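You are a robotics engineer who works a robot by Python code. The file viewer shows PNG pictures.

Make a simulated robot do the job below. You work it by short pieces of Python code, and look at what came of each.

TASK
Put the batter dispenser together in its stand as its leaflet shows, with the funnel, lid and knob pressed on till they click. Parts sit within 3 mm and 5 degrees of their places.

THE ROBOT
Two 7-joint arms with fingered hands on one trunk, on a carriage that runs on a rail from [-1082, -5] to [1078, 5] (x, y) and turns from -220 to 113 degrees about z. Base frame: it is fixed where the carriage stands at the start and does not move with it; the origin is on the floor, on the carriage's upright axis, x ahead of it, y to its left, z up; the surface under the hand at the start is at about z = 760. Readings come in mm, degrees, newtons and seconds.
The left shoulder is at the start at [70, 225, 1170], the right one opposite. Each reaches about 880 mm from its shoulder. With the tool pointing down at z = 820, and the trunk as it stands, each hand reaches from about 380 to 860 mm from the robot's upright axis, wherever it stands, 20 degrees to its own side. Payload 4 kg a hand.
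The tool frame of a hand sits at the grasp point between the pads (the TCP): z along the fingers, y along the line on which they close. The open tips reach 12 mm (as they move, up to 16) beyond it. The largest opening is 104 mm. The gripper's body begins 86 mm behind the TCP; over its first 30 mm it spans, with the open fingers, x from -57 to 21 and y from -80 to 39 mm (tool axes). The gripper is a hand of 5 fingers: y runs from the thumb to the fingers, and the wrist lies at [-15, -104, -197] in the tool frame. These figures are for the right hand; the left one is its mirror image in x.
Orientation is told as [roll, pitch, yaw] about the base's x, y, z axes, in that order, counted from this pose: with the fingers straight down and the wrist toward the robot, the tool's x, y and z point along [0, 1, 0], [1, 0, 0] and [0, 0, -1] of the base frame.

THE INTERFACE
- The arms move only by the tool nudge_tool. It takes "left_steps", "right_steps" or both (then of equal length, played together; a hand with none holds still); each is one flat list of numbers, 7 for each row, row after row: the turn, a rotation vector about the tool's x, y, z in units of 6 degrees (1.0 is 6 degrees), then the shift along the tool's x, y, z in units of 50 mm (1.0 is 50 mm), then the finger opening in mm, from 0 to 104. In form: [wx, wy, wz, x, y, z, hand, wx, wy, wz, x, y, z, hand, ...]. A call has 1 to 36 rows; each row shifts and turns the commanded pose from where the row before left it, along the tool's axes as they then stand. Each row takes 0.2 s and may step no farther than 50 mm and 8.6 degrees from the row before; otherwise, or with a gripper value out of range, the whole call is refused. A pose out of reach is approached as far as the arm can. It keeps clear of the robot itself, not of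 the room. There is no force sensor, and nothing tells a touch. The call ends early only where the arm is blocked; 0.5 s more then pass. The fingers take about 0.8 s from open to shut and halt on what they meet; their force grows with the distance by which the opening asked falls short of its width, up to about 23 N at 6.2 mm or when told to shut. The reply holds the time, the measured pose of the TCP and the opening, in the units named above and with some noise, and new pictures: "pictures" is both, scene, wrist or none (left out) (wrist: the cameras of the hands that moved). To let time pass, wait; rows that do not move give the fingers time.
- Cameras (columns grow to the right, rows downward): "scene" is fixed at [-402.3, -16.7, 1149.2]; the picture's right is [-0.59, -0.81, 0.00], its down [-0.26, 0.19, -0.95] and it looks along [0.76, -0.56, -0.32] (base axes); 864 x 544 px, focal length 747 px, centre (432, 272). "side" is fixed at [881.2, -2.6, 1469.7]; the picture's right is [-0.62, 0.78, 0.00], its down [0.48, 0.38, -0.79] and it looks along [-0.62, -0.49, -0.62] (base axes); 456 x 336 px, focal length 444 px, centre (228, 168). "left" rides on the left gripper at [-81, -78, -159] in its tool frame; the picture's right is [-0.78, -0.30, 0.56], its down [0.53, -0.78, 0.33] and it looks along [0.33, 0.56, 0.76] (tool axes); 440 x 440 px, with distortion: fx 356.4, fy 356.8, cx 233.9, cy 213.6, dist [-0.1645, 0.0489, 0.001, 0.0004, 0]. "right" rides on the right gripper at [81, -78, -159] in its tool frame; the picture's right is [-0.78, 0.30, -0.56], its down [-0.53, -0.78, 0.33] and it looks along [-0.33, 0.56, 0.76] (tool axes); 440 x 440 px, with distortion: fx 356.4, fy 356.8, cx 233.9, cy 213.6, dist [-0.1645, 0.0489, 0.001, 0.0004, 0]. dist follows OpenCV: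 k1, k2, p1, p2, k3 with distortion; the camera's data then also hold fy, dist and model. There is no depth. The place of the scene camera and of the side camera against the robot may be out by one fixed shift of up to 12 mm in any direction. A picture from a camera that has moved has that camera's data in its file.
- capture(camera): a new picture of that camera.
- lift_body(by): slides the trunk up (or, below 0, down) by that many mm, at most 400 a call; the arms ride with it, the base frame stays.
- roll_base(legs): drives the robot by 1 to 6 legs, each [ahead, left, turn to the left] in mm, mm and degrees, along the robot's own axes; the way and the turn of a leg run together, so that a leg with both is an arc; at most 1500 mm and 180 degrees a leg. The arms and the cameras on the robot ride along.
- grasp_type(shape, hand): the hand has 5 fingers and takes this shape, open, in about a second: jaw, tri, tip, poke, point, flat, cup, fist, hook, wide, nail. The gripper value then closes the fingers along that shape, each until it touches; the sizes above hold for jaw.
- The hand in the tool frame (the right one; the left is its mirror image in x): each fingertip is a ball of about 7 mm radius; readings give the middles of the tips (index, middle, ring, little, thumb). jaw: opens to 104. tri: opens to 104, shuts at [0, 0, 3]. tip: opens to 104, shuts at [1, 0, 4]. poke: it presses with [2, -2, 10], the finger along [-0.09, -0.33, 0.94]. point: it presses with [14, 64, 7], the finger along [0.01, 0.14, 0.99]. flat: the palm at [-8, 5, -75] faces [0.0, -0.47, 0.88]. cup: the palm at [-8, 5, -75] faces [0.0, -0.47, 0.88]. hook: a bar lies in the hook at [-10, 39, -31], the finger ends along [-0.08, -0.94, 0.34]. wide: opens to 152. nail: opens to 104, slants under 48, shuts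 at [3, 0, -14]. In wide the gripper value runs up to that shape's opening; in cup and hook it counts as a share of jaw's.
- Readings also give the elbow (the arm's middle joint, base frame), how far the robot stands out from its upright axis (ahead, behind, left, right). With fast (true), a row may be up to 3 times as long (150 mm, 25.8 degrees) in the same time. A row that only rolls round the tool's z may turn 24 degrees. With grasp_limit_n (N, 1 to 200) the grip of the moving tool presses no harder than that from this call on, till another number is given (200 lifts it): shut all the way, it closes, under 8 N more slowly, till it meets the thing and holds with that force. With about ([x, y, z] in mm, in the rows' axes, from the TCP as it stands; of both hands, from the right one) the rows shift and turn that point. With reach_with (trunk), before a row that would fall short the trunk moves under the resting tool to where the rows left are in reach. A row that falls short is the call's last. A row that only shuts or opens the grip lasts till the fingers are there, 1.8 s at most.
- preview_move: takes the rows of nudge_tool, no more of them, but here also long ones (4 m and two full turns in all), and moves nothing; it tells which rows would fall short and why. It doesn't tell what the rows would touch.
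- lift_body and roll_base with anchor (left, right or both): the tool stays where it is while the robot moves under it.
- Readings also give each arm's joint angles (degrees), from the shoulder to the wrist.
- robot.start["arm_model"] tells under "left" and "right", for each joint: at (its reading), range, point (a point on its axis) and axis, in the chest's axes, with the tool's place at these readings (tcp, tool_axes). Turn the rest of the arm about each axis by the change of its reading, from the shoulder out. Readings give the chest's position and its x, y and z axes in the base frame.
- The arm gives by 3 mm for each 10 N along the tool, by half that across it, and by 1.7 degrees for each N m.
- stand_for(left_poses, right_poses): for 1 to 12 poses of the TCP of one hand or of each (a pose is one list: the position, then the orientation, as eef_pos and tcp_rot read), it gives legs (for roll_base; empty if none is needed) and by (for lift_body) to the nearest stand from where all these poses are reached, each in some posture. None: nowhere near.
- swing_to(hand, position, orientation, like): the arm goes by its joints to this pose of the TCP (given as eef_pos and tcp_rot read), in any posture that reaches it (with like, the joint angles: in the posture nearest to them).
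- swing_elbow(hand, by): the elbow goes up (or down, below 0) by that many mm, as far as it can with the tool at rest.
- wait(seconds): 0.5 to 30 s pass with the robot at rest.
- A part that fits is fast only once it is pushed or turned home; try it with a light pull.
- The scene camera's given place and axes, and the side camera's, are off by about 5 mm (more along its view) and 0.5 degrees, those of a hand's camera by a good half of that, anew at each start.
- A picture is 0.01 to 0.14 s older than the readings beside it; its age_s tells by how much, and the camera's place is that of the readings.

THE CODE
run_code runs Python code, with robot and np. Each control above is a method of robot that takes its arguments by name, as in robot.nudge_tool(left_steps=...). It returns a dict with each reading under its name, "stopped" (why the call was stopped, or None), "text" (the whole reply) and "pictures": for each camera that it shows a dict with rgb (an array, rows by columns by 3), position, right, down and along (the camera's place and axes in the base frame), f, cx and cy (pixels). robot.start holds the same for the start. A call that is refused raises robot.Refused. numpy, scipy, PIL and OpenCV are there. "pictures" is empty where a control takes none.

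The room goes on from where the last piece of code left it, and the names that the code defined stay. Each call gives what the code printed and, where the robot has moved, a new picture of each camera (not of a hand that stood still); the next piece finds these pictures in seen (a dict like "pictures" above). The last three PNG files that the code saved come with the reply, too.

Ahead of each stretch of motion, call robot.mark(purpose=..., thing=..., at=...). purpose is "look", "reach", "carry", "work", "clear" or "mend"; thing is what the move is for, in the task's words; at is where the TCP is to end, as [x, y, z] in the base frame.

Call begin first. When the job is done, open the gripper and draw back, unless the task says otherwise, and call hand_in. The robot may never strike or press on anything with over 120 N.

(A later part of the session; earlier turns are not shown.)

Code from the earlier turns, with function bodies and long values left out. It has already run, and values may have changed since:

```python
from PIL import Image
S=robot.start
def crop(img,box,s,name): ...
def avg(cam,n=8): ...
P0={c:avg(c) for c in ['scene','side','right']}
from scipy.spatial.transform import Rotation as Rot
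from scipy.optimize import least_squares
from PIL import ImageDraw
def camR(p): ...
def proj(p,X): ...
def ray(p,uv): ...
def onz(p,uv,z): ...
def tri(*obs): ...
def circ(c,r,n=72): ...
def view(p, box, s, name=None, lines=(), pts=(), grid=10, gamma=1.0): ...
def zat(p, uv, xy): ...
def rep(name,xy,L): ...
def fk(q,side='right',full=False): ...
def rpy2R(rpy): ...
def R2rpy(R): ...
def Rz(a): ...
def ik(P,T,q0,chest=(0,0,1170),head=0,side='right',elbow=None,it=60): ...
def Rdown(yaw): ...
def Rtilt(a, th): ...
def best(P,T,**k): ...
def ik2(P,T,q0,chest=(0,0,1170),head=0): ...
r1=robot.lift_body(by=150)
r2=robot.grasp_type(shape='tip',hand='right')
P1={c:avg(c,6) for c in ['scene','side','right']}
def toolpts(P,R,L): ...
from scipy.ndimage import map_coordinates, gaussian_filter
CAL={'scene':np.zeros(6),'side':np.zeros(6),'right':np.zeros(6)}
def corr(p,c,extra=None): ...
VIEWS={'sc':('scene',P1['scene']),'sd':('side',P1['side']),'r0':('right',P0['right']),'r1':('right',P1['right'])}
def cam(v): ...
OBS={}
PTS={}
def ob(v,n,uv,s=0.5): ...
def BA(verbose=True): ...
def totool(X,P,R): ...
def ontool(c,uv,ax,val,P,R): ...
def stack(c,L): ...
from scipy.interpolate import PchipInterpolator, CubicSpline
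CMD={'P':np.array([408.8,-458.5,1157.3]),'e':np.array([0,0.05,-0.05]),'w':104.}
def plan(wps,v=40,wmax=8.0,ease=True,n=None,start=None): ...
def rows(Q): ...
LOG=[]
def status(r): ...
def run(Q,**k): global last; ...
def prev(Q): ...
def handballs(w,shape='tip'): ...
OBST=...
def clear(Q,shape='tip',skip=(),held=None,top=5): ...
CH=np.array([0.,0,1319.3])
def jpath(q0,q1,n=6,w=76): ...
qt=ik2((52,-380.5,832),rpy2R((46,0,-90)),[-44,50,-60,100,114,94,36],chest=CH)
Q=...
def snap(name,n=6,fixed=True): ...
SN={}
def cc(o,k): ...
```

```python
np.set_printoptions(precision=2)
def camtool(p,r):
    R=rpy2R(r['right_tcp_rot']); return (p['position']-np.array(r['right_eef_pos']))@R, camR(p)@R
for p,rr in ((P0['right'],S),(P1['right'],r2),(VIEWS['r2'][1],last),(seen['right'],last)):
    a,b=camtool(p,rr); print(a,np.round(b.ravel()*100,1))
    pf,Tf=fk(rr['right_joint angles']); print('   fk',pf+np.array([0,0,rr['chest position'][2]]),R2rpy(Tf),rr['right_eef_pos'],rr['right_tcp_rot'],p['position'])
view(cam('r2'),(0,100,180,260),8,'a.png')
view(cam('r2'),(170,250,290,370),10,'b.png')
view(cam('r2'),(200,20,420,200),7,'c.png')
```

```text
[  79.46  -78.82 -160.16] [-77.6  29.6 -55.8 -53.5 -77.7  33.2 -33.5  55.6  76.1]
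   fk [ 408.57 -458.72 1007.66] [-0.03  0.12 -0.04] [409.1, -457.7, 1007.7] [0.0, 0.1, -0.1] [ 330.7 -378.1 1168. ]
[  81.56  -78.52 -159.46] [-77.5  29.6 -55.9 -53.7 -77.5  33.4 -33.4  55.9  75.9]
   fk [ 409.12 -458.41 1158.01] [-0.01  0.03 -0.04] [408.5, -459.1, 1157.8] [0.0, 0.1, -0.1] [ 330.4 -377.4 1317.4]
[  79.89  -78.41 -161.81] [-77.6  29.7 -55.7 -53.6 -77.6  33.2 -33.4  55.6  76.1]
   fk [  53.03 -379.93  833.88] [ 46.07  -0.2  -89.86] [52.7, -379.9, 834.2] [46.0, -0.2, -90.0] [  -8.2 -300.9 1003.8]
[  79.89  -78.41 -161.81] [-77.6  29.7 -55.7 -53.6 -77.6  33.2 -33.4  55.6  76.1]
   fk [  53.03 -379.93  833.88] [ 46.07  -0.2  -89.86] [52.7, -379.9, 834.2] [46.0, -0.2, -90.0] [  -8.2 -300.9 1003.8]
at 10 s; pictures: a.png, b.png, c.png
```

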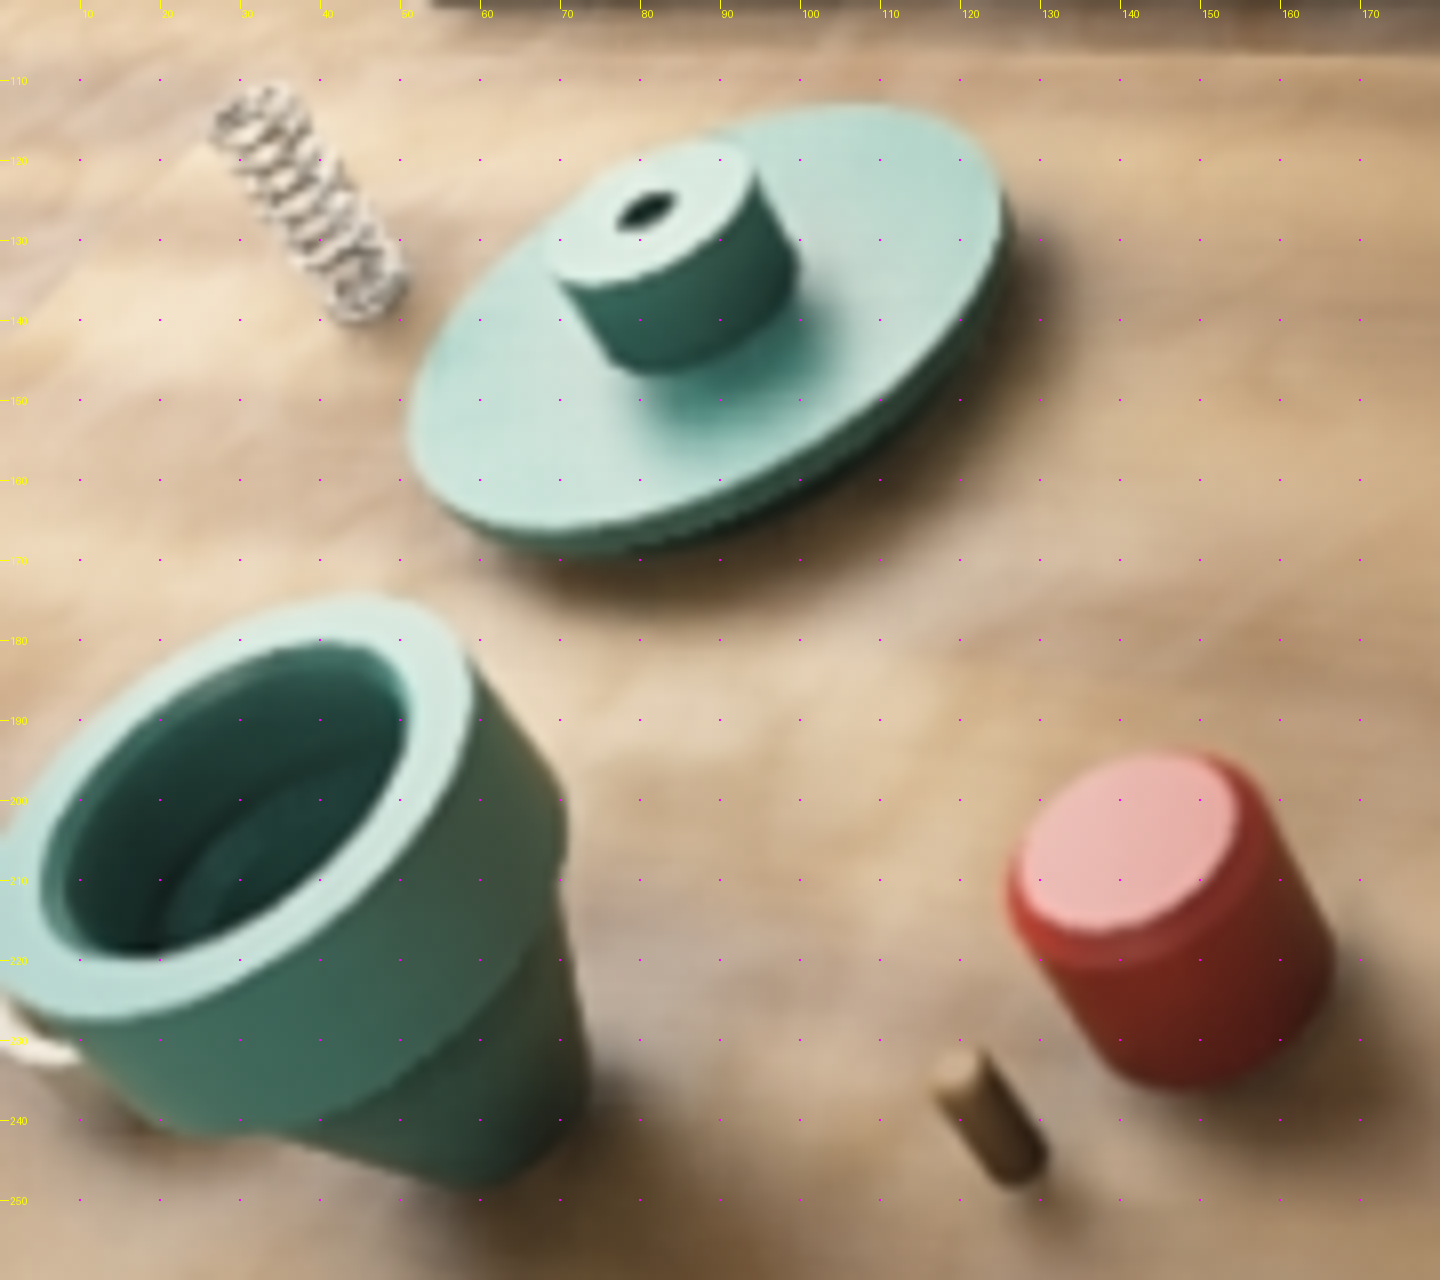

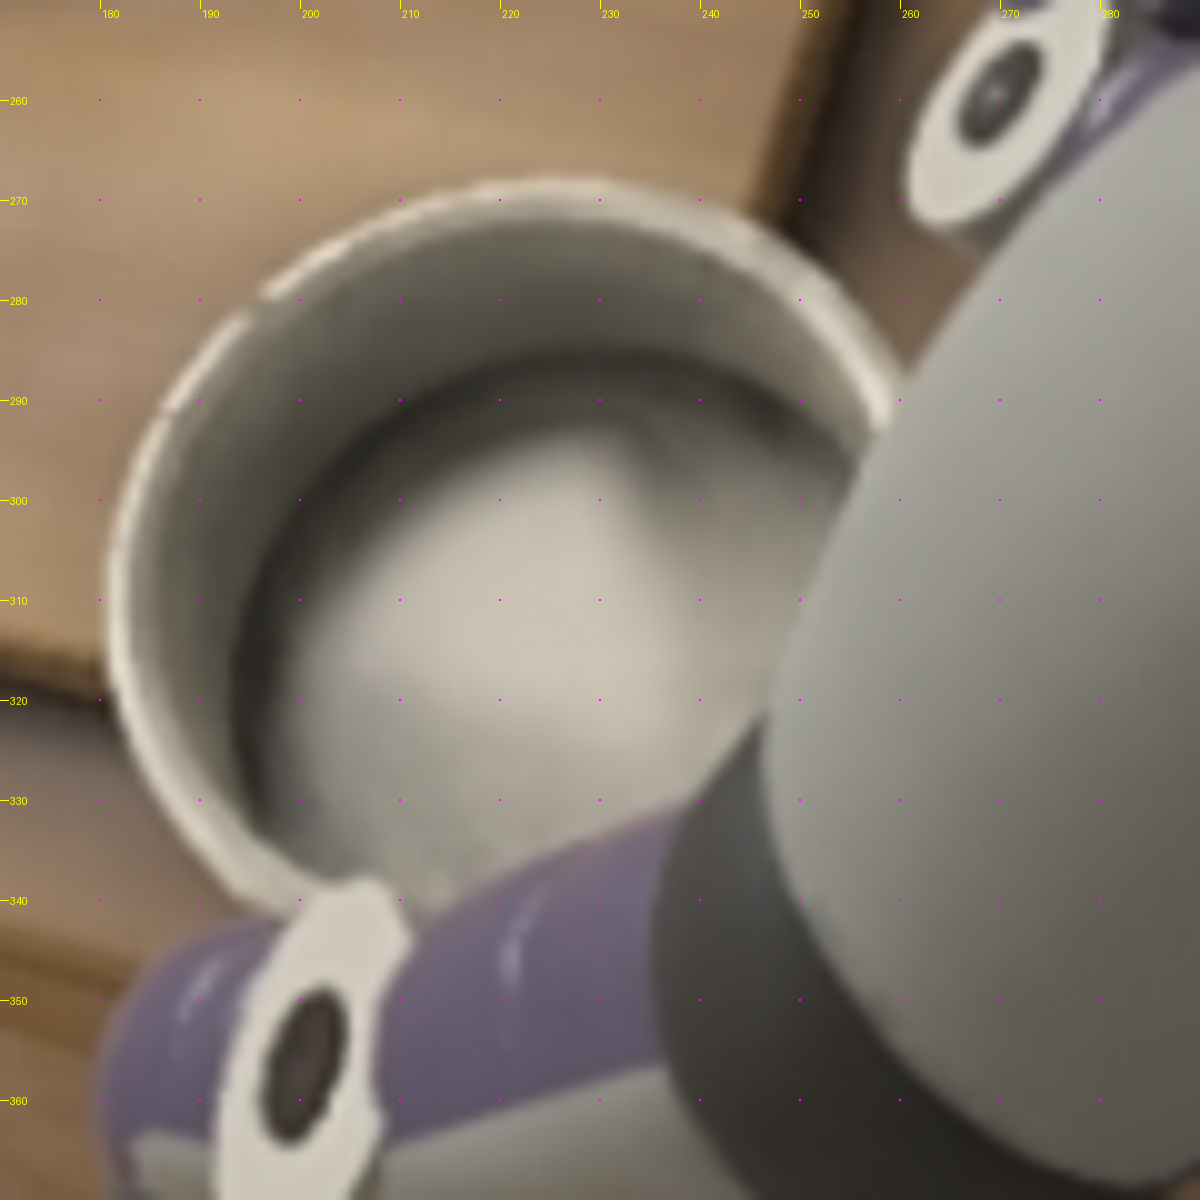

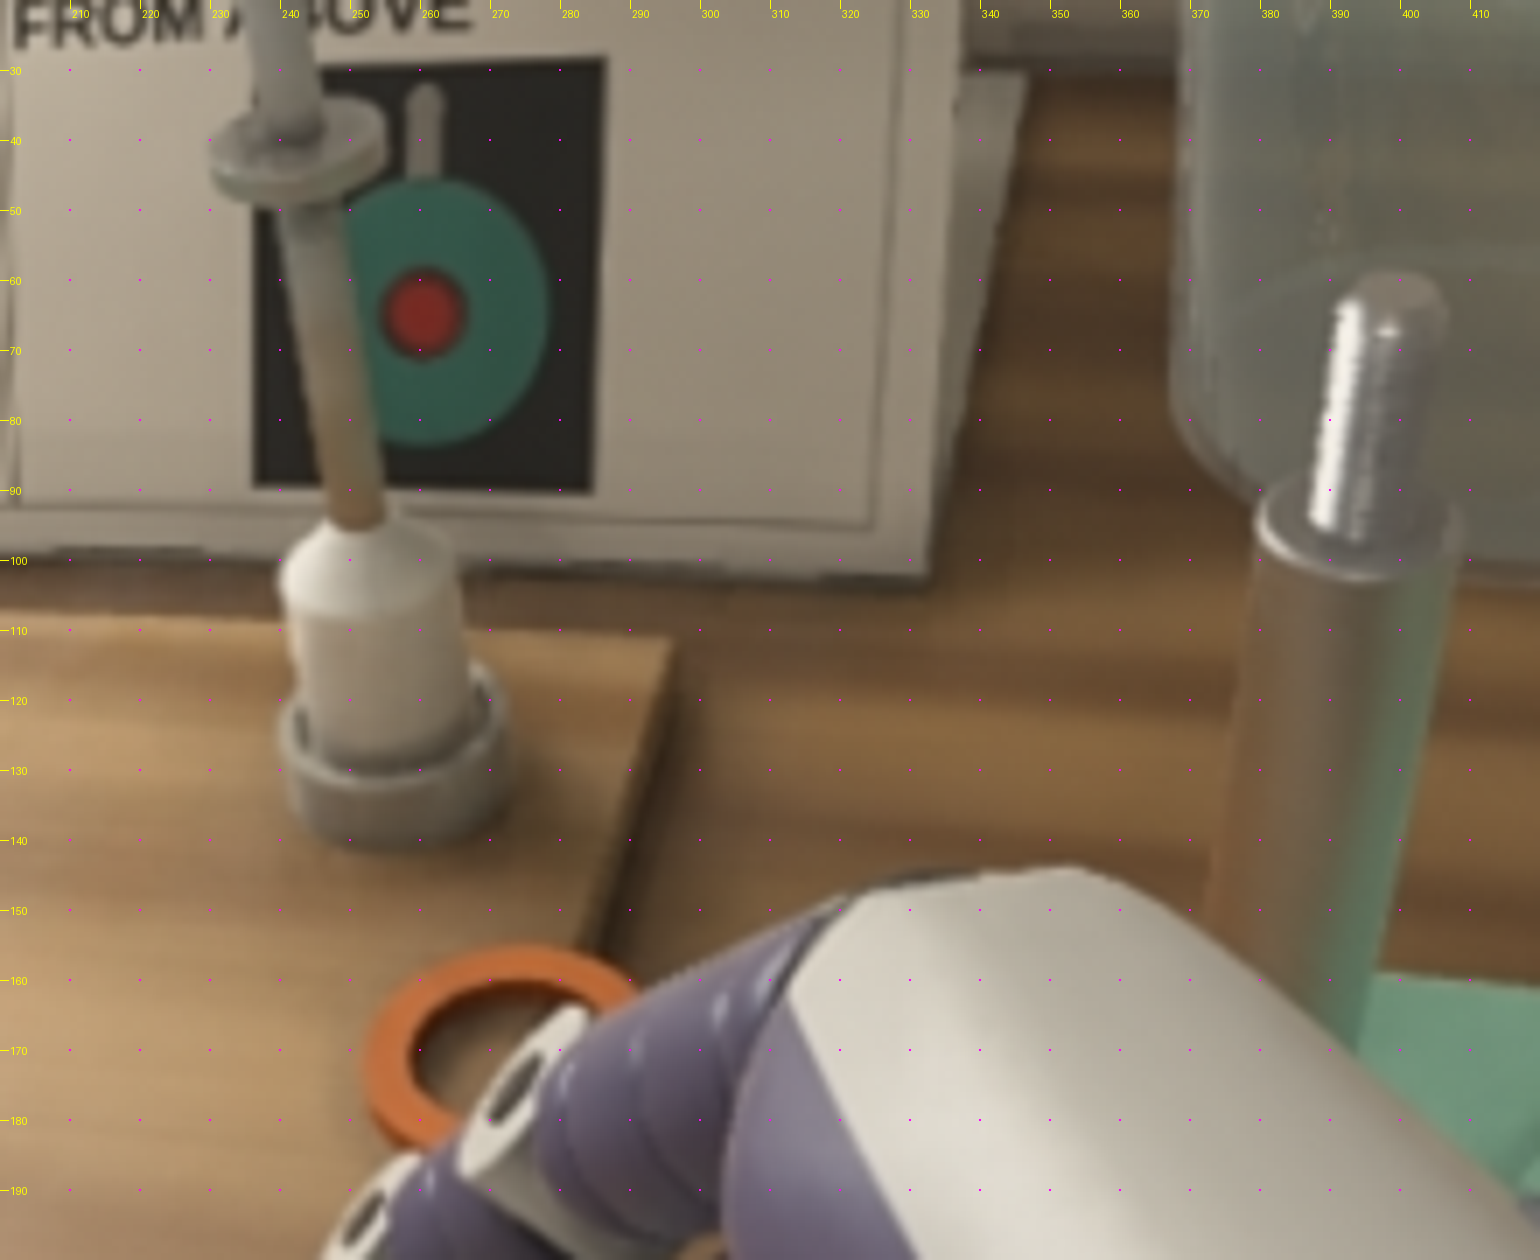

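```python
MC=np.array([80.8,-78.3,-159.4]); MR=np.array([[-.7757,.2963,-.558],[-.536,-.776,.3327],[-.3343,.557,.7603]]); U,_,Vt=np.linalg.svd(MR); MR=U@Vt
def handpose(r,p=None,more=()):
    Ps=[];Rs=[];W=[]
    for rr in (r,)+tuple(more):
        pf,Tf=fk(rr['right_joint angles']); U,_,Vt=np.linalg.svd(Tf); Tf=U@Vt
        Ps+=[np.array(rr['right_eef_pos']),pf+np.array([0,0,rr['chest position'][2]])]; Rs+=[rpy2R(rr['right_tcp_rot']),Tf]; W+=[1,0.8]
    R=Rot.from_matrix(Rs).mean().as_matrix()
    if p is not None: Ps.append(p['position']-R@MC); W.append(0.5)
    return np.average(Ps,0,W),R
def posecam(p,P,R):
    q=dict(p); q['position']=P+R@MC; q['right'],q['down'],q['along']=MR@R.T; q['hand']=(P,R); return q
for v,rr in (('r0',S),('r1',r2),('r2',last)):
    P,R=handpose(rr,VIEWS[v][1],more=(r1,) if v=='r1' else ()); VIEWS[v]=('right',posecam(VIEWS[v][1],P,R)); print(v,P,R2rpy(R))
def snap(name,n=6,fixed=True):
    p=avg('right',n); P,R=handpose(last,p); VIEWS[name]=('right',posecam(p,P,R)); o={'right':VIEWS[name][1],'P':P,'R':R}
    if fixed:
        for c in ('scene','side'): o[c]=avg(c,3)
    SN[name]=o; o['cmd']=dict(CMD); o['r']=last
    print(name,'hand',P,R2rpy(R),'minus cmd',P-CMD['P']); return o
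def edges(p,X,win=2.0,pol=0,chan=None,minG=4,sig=0.6):
    """subpixel edge points near the projected curve X (n x 3); pol=+1: brighter towards the curve's outside"""
    img=p['rgb'].astype(float); img=img if chan is None else (img@np.array(chan,float))[...,None]
    img=gaussian_filter(img,(sig,sig,0))
    uv=proj(p,X); t=np.gradient(uv,axis=0); n=np.stack([t[:,1],-t[:,0]],1); n/=np.linalg.norm(n,axis=1,keepdims=True)+1e-9
    if np.sum(n*(uv-uv.mean(0)))<0: n=-n
    s=np.arange(-win-.5,win+.51,0.1); out=[]
    for i in range(len(uv)):
        q=uv[i]+s[:,None]*n[i]
        if q.min()<1 or q[:,0].max()>img.shape[1]-1 or q[:,1].max()>img.shape[0]-1: continue
        pr=np.stack([map_coordinates(img[...,c],[q[:,1]-.5,q[:,0]-.5],order=3,prefilter=False) for c in range(img.shape[2])],1)
        g=np.gradient(pr,0.1,axis=0); G=np.linalg.norm(g,axis=1)/np.sqrt(img.shape[2]) if pol==0 else pol*g.mean(1)
        k=int(np.argmax(G[5:-5]))+5
        if G[k]>minG and G[k]>=G[k-1] and G[k]>=G[k+1]: out.append((i,q[k],n[i]))
    return out
def arc(c,r,dz=0,a0=0,a1=360,n=60,ax=None):
    t=np.radians(np.linspace(a0,a1,n,endpoint=(a1-a0<360))); X=np.stack([r*np.cos(t),r*np.sin(t),dz+0*t],1)
    if ax is not None: X=X@Rot.from_rotvec([-ax[1],ax[0],0]).as_matrix().T
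    return np.array(c)+X
def fitcirc(p,c,specs,wins=(3,1.5,1.2),freer=True,mask=None,show=None,s=8,verbose=True):
    """specs: dicts r,dz,pol,chan,a=(a0,a1). Fits the centre across the view ray (depth fixed) and the radii."""
    c=np.array(c,float); d=c-p['position']; d/=np.linalg.norm(d); e1=np.cross(d,[0,0,1.]); e1/=np.linalg.norm(e1); e2=np.cross(d,e1)
    x=np.r_[0,0,[sp['r'] for sp in specs]]; r0=x[2:].copy()
    def cur(x,j): sp=specs[j]; return arc(c+x[0]*e1+x[1]*e2,x[2+j],sp.get('dz',0),*sp.get('a',(0,360)))
    for w in wins:
        E=[[e for e in edges(p,cur(x,j),w,sp.get('pol',0),sp.get('chan'),sp.get('minG',4)) if mask is None or mask(e[1])] for j,sp in enumerate(specs)]
        def f(x):
            r=[]
            for j,Ej in enumerate(E):
                if Ej: uv=proj(p,cur(x,j)); r+=[(uv[i]-q)@n for i,q,n in Ej]
            return np.r_[r,(x[2:]-r0)*(0.05 if freer else 30)]
        so=least_squares(f,x,loss='cauchy',f_scale=0.35); x=so.x
    C=c+x[0]*e1+x[1]*e2; uv=proj(p,C)[0]
    if verbose: print('  fit uv',uv,'r',x[2:],'n',[len(e) for e in E],'mad %.2f'%np.median(np.abs(so.fun)),'C',C)
    if show is not None:
        al=np.concatenate([proj(p,cur(x,j)) for j in range(len(specs))]); m=(al.min(0)+al.max(0))/2; h=int((al.max(0)-al.min(0)).max()/2+6); box=(int(m[0])-h,int(m[1])-h,int(m[0])+h,int(m[1])+h); s=400/(2*h)
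        im=view(p,box,s,None,lines=[cur(x,j) for j in range(len(specs))],grid=0); dr=ImageDraw.Draw(im)
        for Ej in E:
            for i,q,n in Ej: a=(q-box[:2])*s; dr.rectangle([a[0]-1,a[1]-1,a[0]+1,a[1]+1],fill=(255,0,0))
        show.append(im)
    return uv,x[2:],C
def sheet(ims,name,cols=4):
    w=max(i.width for i in ims); h=max(i.height for i in ims); W=Image.new('RGB',(w*min(cols,len(ims)),h*((len(ims)+cols-1)//cols)))
    for k,i in enumerate(ims): W.paste(i,(w*(k%cols),h*(k//cols)))
    W.save(name)
for n,u in dict(lidhole=(80.8,126.4),noztop=(28.3,200),knobtop=(141,205.2),springtop=(31.5,114.3),collar=(242.3,39.8),gasket=(273.2,170.5),cuptop=(222.5,308.5)).items(): ob('r2',n,u,0.7)
ob('r2','post1',(399,63.5),1); ob('sc','post1',(600,326.5),1); ob('sd','post1',(303.5,99.5),1)
ob('r2','pin',(119.7,233.3)); ob('sc','pin',(410.2,387.2)); ob('sd','pin',(277.8,184),1)
BA()
```

```text
r0 [ 408.81 -458.35 1007.85] [-0.01  0.11 -0.07]
r1 [ 408.95 -458.47 1157.58] [-0.01  0.07 -0.07]
r2 [  52.35 -379.87  834.32] [ 46.04  -0.2  -89.93]
cost 27.0 dof 86
{'scene': array([ 4.45, -0.31, -2.  , -0.02,  0.22,  0.01]), 'side': array([-4.87,  2.71,  8.25,  0.14, -0.25,  0.02]), 'right': array([-0.08,  0.62, -0.67, -0.06, -0.26,  0.05])}
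sd right [1.45 1.29 1.27 0.17 0.18 0.16]
EX {'r0': array([ 0.05, -0.2 ,  0.11,  0.  ,  0.02, -0.  ]), 'r1': array([-0.03,  0.13,  0.03, -0.  , -0.01,  0.01]), 'r2': array([ 0.13,  0.07, -0.04, -0.  , -0.02, -0.01])}
basec1     [ 511.82 -374.5   771.49] [1.53 1.05 1.71] sc(-0.3,0.5) sd(0.2,-0.6) r0(0.4,-0.2)
basering   [ 563.18 -466.64  774.66] [1.5  1.15 1.73] sc(0.5,1.1) sd(0.3,-0.8) r0(0.3,-0.8) r1(0.2,-0.1)
boardc1    [ 464.06 -371.97  764.76] [1.31 0.97 1.72] sc(0.1,-0.5) sd(-0.3,0.7) r0(-0.4,0.2) r1(0.0,0.1)
boardc2    [ 464.72 -618.16  767.28] [1.55 1.95 2.45] sd(-0.2,-0.1) r1(-0.2,0.0)
collar     [ 101.15 -581.9   868.27] [1.31 1.89 1.3 ] sc(-0.0,-0.1) sd(-0.5,-0.5) r2(-0.2,0.3)
cuptop     [  66.18 -378.63  788.98] [1.21 1.36 1.94] sc(-0.4,0.2) sd(0.6,0.0) r2(0.1,-0.4)
funbot     [ 366.18 -397.98  767.31] [1.06 0.93 1.63] sc(0.1,-0.4) sd(0.2,0.8) r0(-0.2,0.2) r1(-0.1,-0.1)
funtop     [ 366.18 -397.96  890.94] [1.07 0.93 1.21] sc(0.1,0.0) sd(-0.4,-0.1)
gasket     [  69.01 -522.52  771.89] [1.33 2.03 1.94] sc(-0.0,-0.2) sd(-0.0,0.4) r2(0.1,0.0)
knobtop    [ 163.58 -447.79  792.68] [1.39 1.5  1.73] sc(0.1,-0.0) sd(-0.2,-0.2) r2(-0.1,0.1)
lidhole    [ 293.97 -540.7   797.25] [1.17 1.43 1.38] sc(0.0,0.0) sd(0.1,0.2) r1(-0.0,-0.0) r2(0.0,-0.2)
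noztop     [ 247.08 -414.27  823.61] [1.48 1.19 1.45] sc(0.1,-0.2) sd(-0.2,-0.1) r2(0.0,0.2)
pin        [ 175.92 -422.43  783.47] [1.49 1.41 1.85] sc(0.2,-0.1) sd(-0.4,0.1) r2(-0.1,0.2)
post1      [ -20.91 -481.95  904.03] [1.37 2.04 1.47] sc(-0.1,0.4) sd(0.2,-0.1) r2(-0.1,-0.2)
posttop    [ 573.37 -395.94  865.94] [1.54 0.99 1.37] sc(-0.5,-0.5) sd(0.1,0.3) r0(-0.1,0.6) r1(0.2,-0.0)
ringA      [ 414.26 -435.58  778.73] [1.18 1.08 1.58] sc(0.1,0.1) sd(-0.1,-0.1) r0(-0.0,-0.0) r1(-0.1,-0.1)
ringB      [ 308.82 -421.86  768.24] [ 1.66  3.03 28.67] r0(0.1,-0.0) r1(-0.1,0.1)
ringtop    [ 563.18 -466.66  866.32] [1.5  1.15 1.32] sc(-0.4,0.3) sd(0.6,-0.1) r0(0.4,-0.0) r1(-0.0,-0.1)
rodtop     [ 101.21 -581.89  951.62] [1.32 1.88 1.15] sc(0.1,0.1) sd(0.1,-0.3)
springtop  [ 381.59 -552.45  805.  ] [1.29 1.42 1.37] sc(-0.0,0.3) sd(-0.2,0.2) r1(-0.0,0.2) r2(-0.3,-0.3)
{'t0_0': [('sc', array([-0.29, -0.27]))], 't0_1': [('sc', array([ 0.2, -0.3]))], 't0_2': [('sc', array([ 0.33, -0.23]))], 't0_4': [('sc', array([-0.23, -0.06]))], 't1_0': [('sd', array([-0.14,  0.53]))], 't1_4': [('sd', array([-0.21,  0.26]))]}
at 10 s; pictures: none, as the robot has not moved
```

```python
sh=[]
def fc(v,n,specs,s=0.3,use=True,**k):
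    print(v,n,end=''); uv,rr,C=fitcirc(cam(v),PTS[n],specs,show=sh,**k)
    if use: ob(v,n,uv,s)
    return uv,rr,C
RG=(1,-1,0)
for v in ('r0','r1'): fc(v,'ringtop',[dict(r=34,pol=-1),dict(r=23.3,pol=1)],wins=(1.5,1.2))
fc('sd','ringtop',[dict(r=34),dict(r=23.3)],wins=(1.2,1.0))
fc('sc','ringtop',[dict(r=34,pol=-1),dict(r=23.3,pol=1)],wins=(1.2,1.0))
for v in ('r2','sc','sd'): fc(v,'cuptop',[dict(r=27.6),dict(r=24.6)],wins=(1.2,1.0),mask=(lambda q:q[1]<337 and q[0]+0.5*q[1]<403) if v=='r2' else None)
for v in ('r2','sc','sd'): fc(v,'noztop',[dict(r=28.7,pol=-1 if v!='sd' else 0),dict(r=21.7,pol=1)],wins=(1.2,1.0))
for v in ('r2','sc'): fc(v,'knobtop',[dict(r=12.3,pol=1,chan=(1,-1.3,0))],wins=(1.2,1.0))
for v in ('r2','sc','sd'): fc(v,'gasket',[dict(r=19,pol=-1,chan=(1,-1,0)),dict(r=13,pol=1,chan=(1,-1,0))],wins=(1.2,1.0),mask=(lambda q:q[0]+q[1]<438) if v=='r2' else None)
for v in ('r0','r1','sd'): fc(v,'funtop',[dict(r=45.5,minG=2)],wins=(1.5,1.2),s=0.4)
for v in ('r0','r1'): fc(v,'ringA',[dict(r=23.3,pol=-1),dict(r=20.5,pol=1)],wins=(1.2,1.0))
sheet(sh,'a.png',5)
```

```text
r0 ringtop  fit uv [208.97 181.65] r [34.13 24.16] n [56, 56] mad 0.12 C [ 564.09 -467.07  867.15]
r1 ringtop  fit uv [156.78 224.41] r [34.12 24.05] n [58, 60] mad 0.09 C [ 563.95 -467.37  866.86]
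sd ringtop  fit uv [137.79 248.66] r [33.76 23.96] n [58, 59] mad 0.22 C [ 563.82 -467.42  866.56]
sc ringtop  fit uv [281.91 226.73] r [34.53 22.76] n [51, 50] mad 0.16 C [ 563.07 -467.06  866.59]
r2 cuptop  fit uv [222.87 308.11] r [27.54 25.12] n [19, 8] mad 0.40 C [  66.04 -378.65  788.94]
sc cuptop  fit uv [440.34 439.21] r [27.98 24.61] n [30, 57] mad 0.11 C [  66.41 -379.13  789.77]
sd cuptop  fit uv [315.3  165.87] r [24.4  23.94] n [25, 22] mad 0.14 C [  66.8  -383.25  790.77]
r2 noztop  fit uv [ 27.96 199.43] r [29.01 21.69] n [50, 60] mad 0.11 C [ 247.35 -414.62  824.2 ]
sc noztop  fit uv [367.1  332.08] r [29.14 21.41] n [60, 60] mad 0.10 C [ 247.14 -414.35  823.8 ]
sd noztop  fit uv [264.01 187.62] r [29.04 21.48] n [53, 51] mad 0.10 C [ 246.49 -414.19  824.15]
r2 knobtop  fit uv [141.11 205.36] r [11.67] n [41] mad 0.09 C [ 163.47 -447.83  792.61]
sc knobtop  fit uv [436.83 377.36] r [11.74] n [38] mad 0.10 C [ 163.34 -447.82  792.33]
r2 gasket  fit uv [273.22 170.06] r [19.91 13.32] n [24, 24] mad 0.07 C [  69.16 -522.8   772.21]
sc gasket  fit uv [549.87 409.16] r [19.85 12.41] n [58, 60] mad 0.10 C [  69.28 -522.34  771.99]
sd gasket  fit uv [267.79 152.18] r [21.01 10.35] n [60, 60] mad 0.23 C [  69.21 -522.36  771.53]
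r0 funtop  fit uv [ 54.39 318.47] r [46.1] n [43] mad 0.05 C [ 366.33 -397.6   890.93]
r1 funtop  fit uv [ 36.37 331.21] r [46.05] n [38] mad 0.08 C [ 365.92 -397.92  890.92]
sd funtop  fit uv [237.26 195.49] r [46.06] n [48] mad 0.09 C [ 365.22 -398.3   892.03]
r0 ringA  fit uv [ 96.84 302.54] r [24.63 21.32] n [60, 60] mad 0.09 C [ 414.95 -435.96  778.94]
r1 ringA  fit uv [ 72.36 316.2 ] r [24.73 20.93] n [60, 60] mad 0.08 C [ 414.66 -436.14  778.86]
at 10 s; pictures: a.png
```

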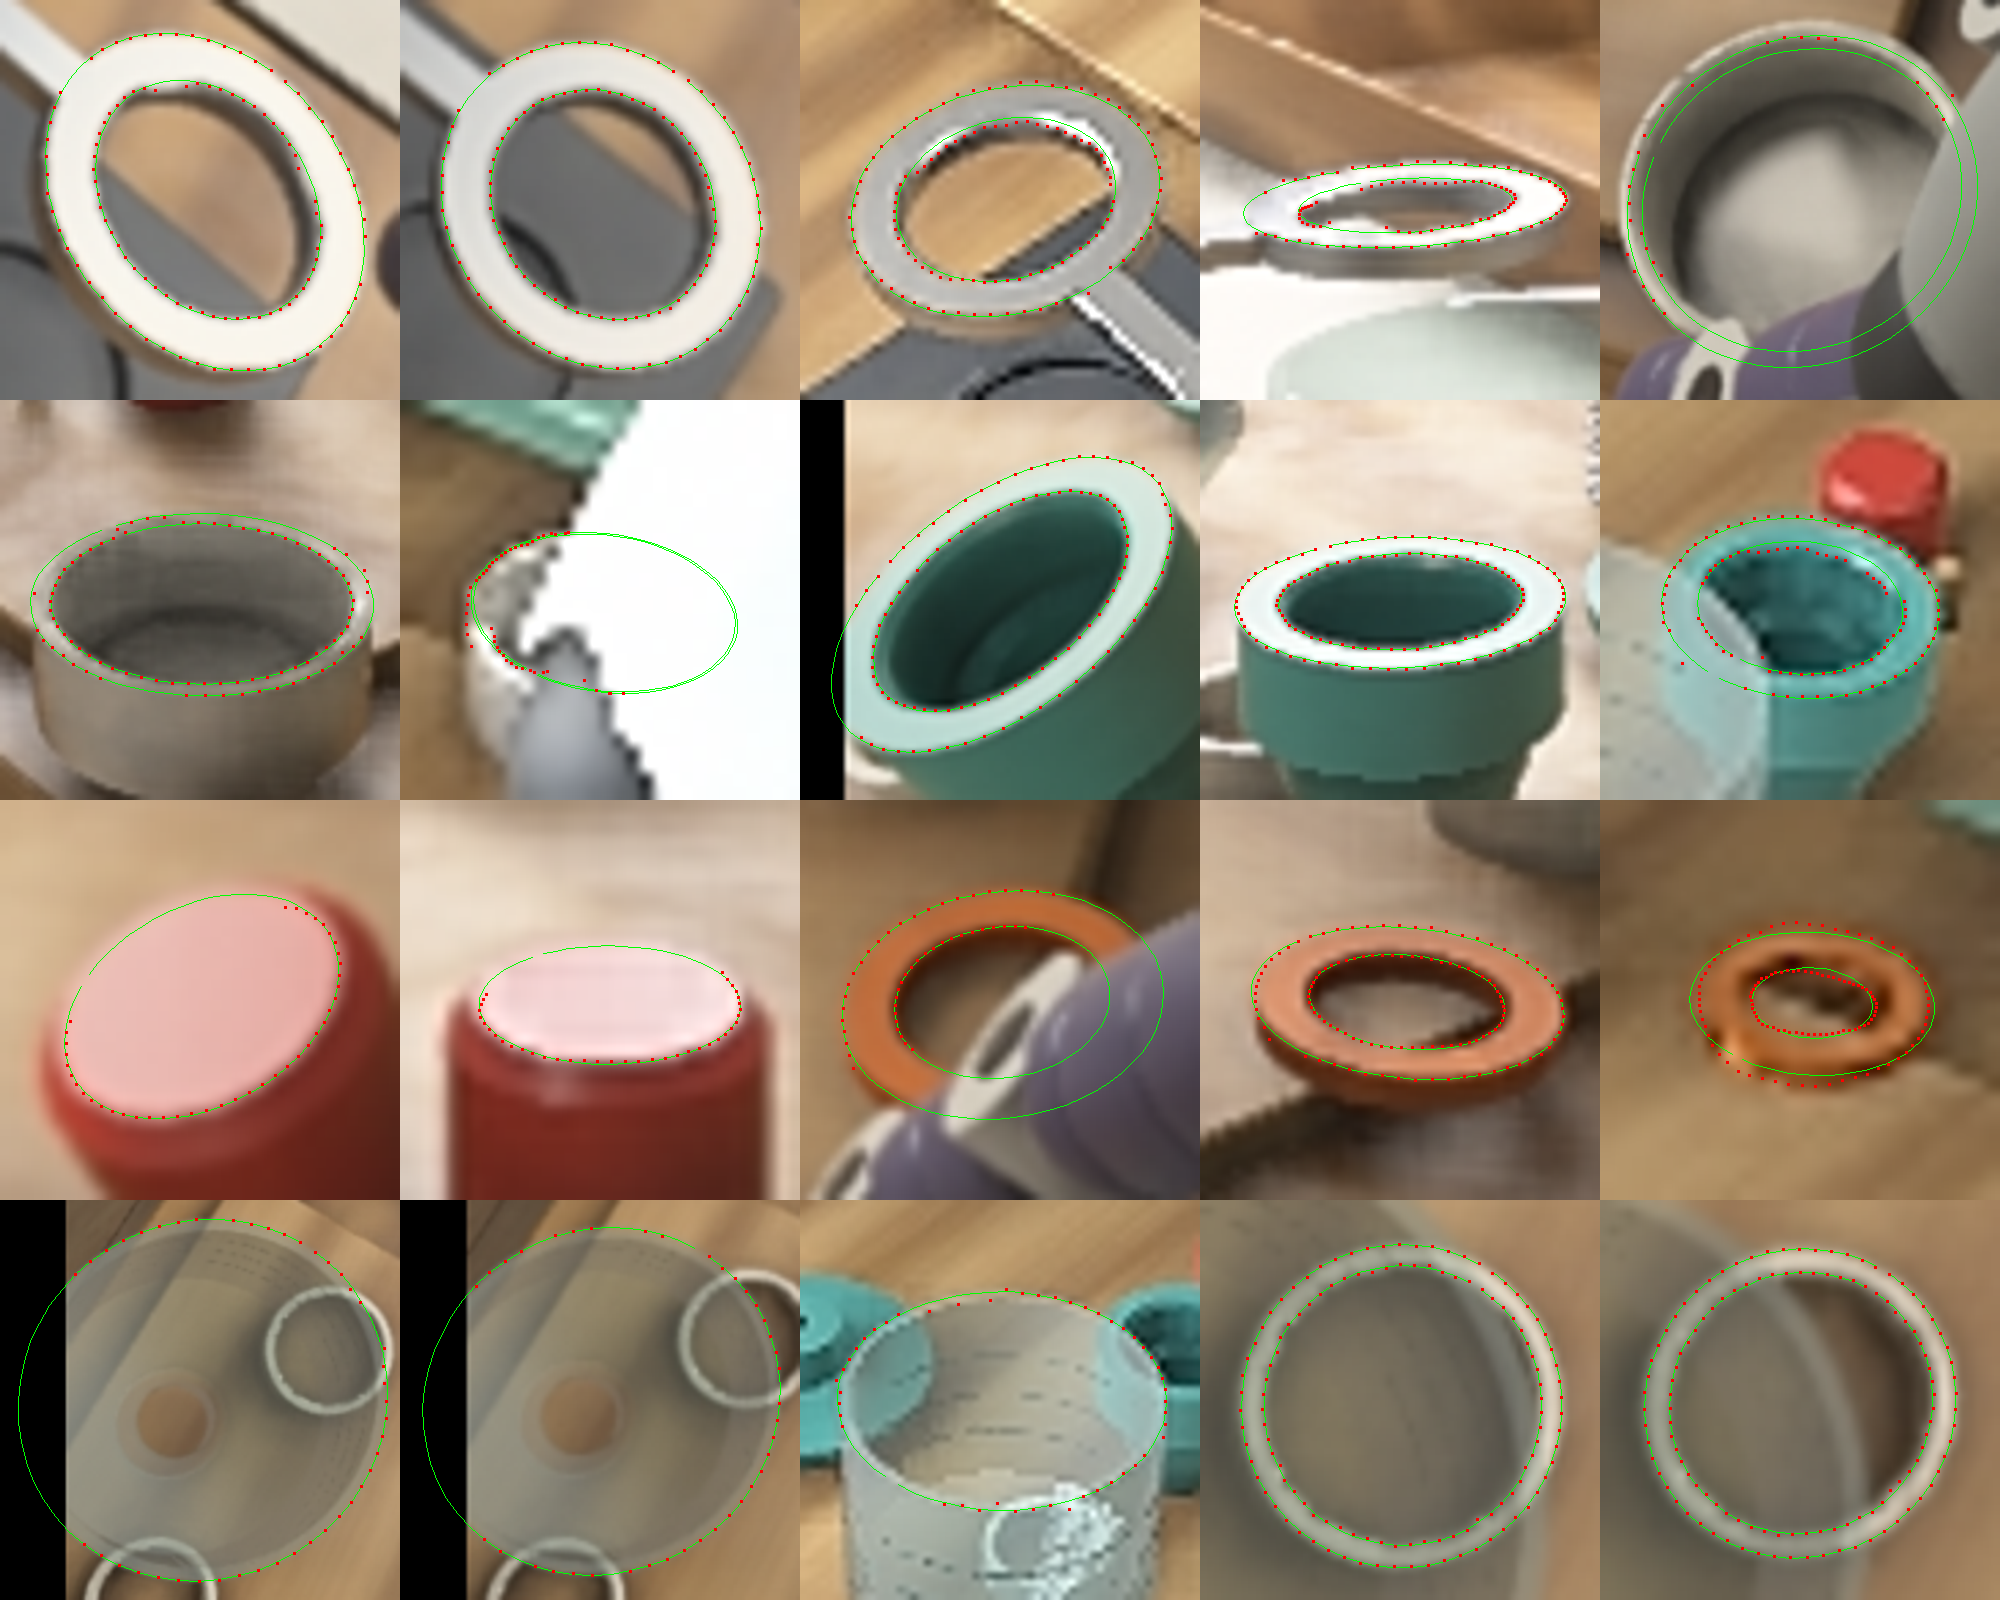

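```python
sh=[]
VIEWS['sd']=('side',P0['side'])
uv,rr,C=fitcirc(cam('r2'),onz(cam('r2'),(223,305.5),789.3),[dict(r=28,minG=2),dict(r=25,pol=1,minG=2)],wins=(1.5,1.2),mask=lambda q:q[1]<337 and q[0]+0.5*q[1]<403,show=sh); ob('r2','cuptop',uv,0.6)
fc('sd','cuptop',[dict(r=28,pol=-1,chan=(0,0,1),a=(110,290))],wins=(1.2,1.0),freer=False,s=0.6)
ob('sd','gasket',(267.8,151.4),0.6)
fc('r2','lidhole',[dict(r=15.7,pol=-1,a=(60,230)),dict(r=4.3,pol=1)],wins=(1.2,1.0))
fc('sc','lidhole',[dict(r=15.7,pol=-1,a=(60,230)),dict(r=4.3,pol=1)],wins=(1.2,1.0))
fc('r1','lidhole',[dict(r=4.3,pol=1)],wins=(1.2,1.0))
fc('sd','lidhole',[dict(r=4.3,pol=1)],wins=(1.2,1.0))
for k in list(OBS):
    if k[1]=='basering': OBS[k]=(OBS[k][0],1.2)
BA()
sheet(sh,'a.png',3)
```

```text
fit uv [221.6  305.01] r [26.44 24.81] n [24, 25] mad 0.11 C [  67.35 -380.28  789.61]
sd cuptop  fit uv [316.47 166.5 ] r [28.] n [60] mad 0.08 C [  66.17 -380.21  789.87]
r2 lidhole  fit uv [ 80.85 126.48] r [15.76  4.05] n [60, 60] mad 0.11 C [ 293.94 -540.54  797.02]
sc lidhole  fit uv [433.64 316.34] r [16.08  4.15] n [60, 60] mad 0.09 C [ 293.88 -540.66  797.01]
r1 lidhole  fit uv [103.8 432.7] r [4.35] n [60] mad 0.02 C [ 293.83 -541.06  797.37]
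sd lidhole  fit uv [206.96 184.89] r [4.24] n [60] mad 0.02 C [ 293.87 -540.69  797.32]
cost 23.5 dof 90
{'scene': array([ 5.83, -0.13, -1.49, -0.01,  0.13,  0.05]), 'side': array([-4.25,  2.78,  8.01,  0.12, -0.3 ,  0.05]), 'right': array([ 0.05,  1.4 , -0.29,  0.02, -0.31,  0.09])}
sd right [1.2  1.03 1.12 0.13 0.15 0.14]
EX {'r0': array([ 0.04, -0.25,  0.04,  0.  ,  0.01,  0.  ]), 'r1': array([ 0.02,  0.14,  0.01, -0.  , -0.01,  0.02]), 'r2': array([ 0.09,  0.13,  0.  , -0.  , -0.01, -0.01])}
basec1     [ 511.93 -374.42  771.5 ] [1.45 1.   1.67] sc(-0.2,0.7) sd(0.3,-0.8) r0(0.4,-0.4)
basering   [ 564.15 -467.17  773.86] [1.31 0.98 2.02] sc(0.8,1.5) sd(-0.1,-0.6) r0(0.8,-1.0) r1(0.7,-0.1)
boardc1    [ 464.17 -371.86  764.82] [1.21 0.92 1.6 ] sc(0.2,-0.3) sd(-0.2,0.5) r0(-0.3,-0.0) r1(0.1,0.2)
boardc2    [ 465.12 -617.95  766.98] [1.46 1.8  2.27] sd(-0.1,-0.1) r1(-0.1,0.0)
collar     [ 101.3  -582.07  867.97] [1.2  1.79 1.22] sc(0.0,-0.0) sd(-0.4,-0.5) r2(-0.3,0.2)
cuptop     [  67.39 -380.09  789.11] [1.06 1.22 1.65] sc(0.0,-0.0) sd(-0.1,0.3) r2(0.1,0.1)
funbot     [ 366.12 -397.86  767.51] [0.87 0.83 1.5 ] sc(0.2,-0.3) sd(0.4,0.5) r0(-0.3,0.2) r1(-0.1,0.1)
funtop     [ 366.08 -397.83  891.61] [0.85 0.81 1.13] sc(-0.0,-0.4) sd(0.0,0.3) r0(0.1,0.1) r1(0.0,-0.1)
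gasket     [  69.13 -522.2   772.26] [1.1  1.74 1.62] sc(0.1,-0.1) sd(0.2,0.4) r2(-0.0,0.1)
knobtop    [ 163.57 -447.85  792.25] [1.14 1.33 1.52] sc(-0.1,0.1) sd(-0.1,-0.3) r2(0.1,-0.1)
lidhole    [ 294.23 -540.76  796.89] [0.96 1.25 1.15] sc(0.0,0.0) sd(0.0,0.0) r1(-0.1,-0.1) r2(0.0,-0.1)
noztop     [ 247.1  -414.35  824.07] [0.94 0.95 1.16] sc(-0.0,-0.1) sd(-0.1,-0.1) r2(0.0,0.1)
pin        [ 175.71 -422.2   783.6 ] [1.4  1.34 1.73] sc(0.1,-0.0) sd(-0.2,-0.1) r2(-0.1,0.1)
post1      [ -20.99 -481.98  903.47] [1.24 1.96 1.39] sc(-0.2,0.9) sd(0.3,-0.1) r2(-0.1,-0.5)
posttop    [ 573.46 -395.88  865.86] [1.44 0.93 1.28] sc(-0.3,-0.2) sd(0.2,0.2) r0(-0.1,0.3) r1(0.3,-0.0)
ringA      [ 414.95 -435.9   778.66] [1.01 0.94 1.5 ] sc(0.3,0.0) sd(-0.3,-0.2) r0(-0.0,-0.0) r1(-0.0,-0.0)
ringB      [ 309.38 -420.98  776.54] [ 1.5   2.77 26.27] r0(0.1,-0.1) r1(-0.1,0.1)
ringtop    [ 564.16 -467.2   866.57] [1.3  0.96 1.  ] sc(-0.1,0.0) sd(0.1,-0.0) r0(0.0,0.0) r1(-0.0,-0.0)
rodtop     [ 101.35 -582.07  951.37] [1.21 1.77 1.1 ] sc(0.1,0.1) sd(0.1,-0.4)
springtop  [ 381.86 -552.33  804.98] [1.23 1.34 1.31] sc(-0.1,0.4) sd(-0.1,0.2) r1(0.1,0.3) r2(-0.4,-0.1)
{'t0_0': [('sc', array([-0.31, -0.14]))], 't0_1': [('sc', array([ 0.19, -0.19]))], 't0_2': [('sc', array([ 0.33, -0.13]))], 't0_4': [('sc', array([-0.35, -0.01]))], 't1_0': [('sd', array([-0.17,  0.39]))], 't1_4': [('sd', array([-0.23,  0.09]))]}
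at 10 s; pictures: a.png
```

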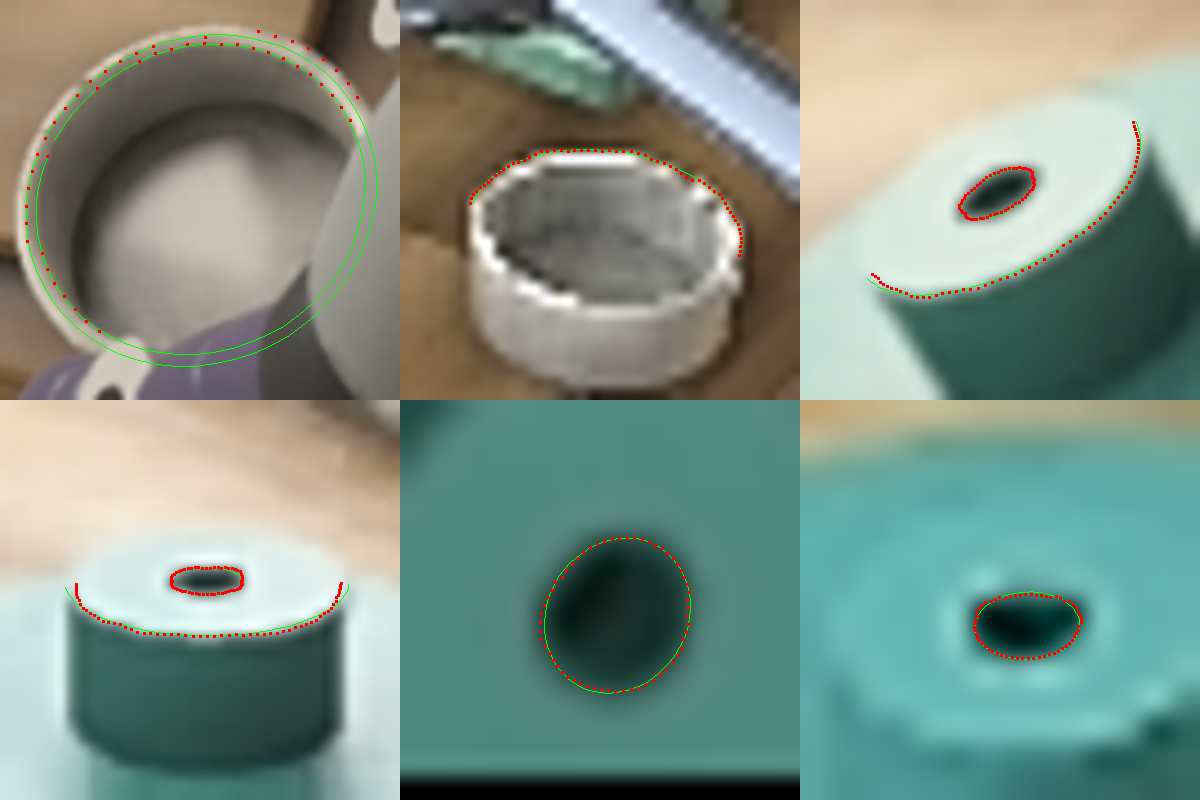

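```python
def hold(w,n=1): return np.array([np.r_[CMD['P'],CMD['e'],w]]*n)
def cat(*Qs): return np.concatenate(Qs)
def st(Q): return {'P':Q[-1][:3],'e':Q[-1][3:6],'w':Q[-1][6]}
def grip(Q,w,n=1): return np.array([np.r_[Q[-1][:6],w]]*n)
Q=plan([((64.7,-381.5,784.0),(46,0.15,-90),72)],v=18)
clear(Q); pv=prev(Q)
if 'every row' in pv['text']:
    robot.mark(purpose='reach',thing='drip cup',at=[65,-381,786])
    r=run(cat(Q,grip(Q,0)),grasp_limit_n=12)
    o=snap('r3')
    view(cam('r3'),(130,160,330,360),6,'a.png',lines=stack(PTS['cuptop'],[(28,789.1),(25,789.1)]))
    view(cc(o,'scene'),(380,380,560,500),7,'b.png',lines=stack(PTS['cuptop'],[(28,789.1),(25,789.1)]))
```

```text
clear [('mbase', (0.2, 4)), ('cup', (0.3, 4)), ('table', (12.1, 4)), ('mpost', (45.8, 0)), ('gasket', (70.5, 4))]
5 rows: every row is in reach
right fingertips at the last pose, as now bent (base frame): [[67.0, -426.0, 782.0], [24.0, -378.0, 812.0], [8.0, -375.0, 805.0], [-6.0, -373.0, 801.0], [67.0, -335.0, 783.0]]
t 13.7 stopped None pos [64.9, -380.0, 784.8] rot [45.9, -0.2, -89.8] err [0.2 1.5 0.8] w 48.4 q [-20.1, 56.5, -91.3, 103.6, 131.3, 103.7, 40.2] chest [-0.1, -1.2, 1317.8]
   tips [[-0.1, 31.1, 3.8], [-9.4, -3.3, -51.6], [-25.3, -6.9, -60.1], [-35.6, -8.0, -66.0], [0.8, -32.4, 2.7]]
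r3 hand [  64.79 -380.53  785.06] [ 45.9   -0.18 -89.77] minus cmd [0.09 0.97 1.06]
at 14 s; pictures: scene, right, side, a.png, b.png
```

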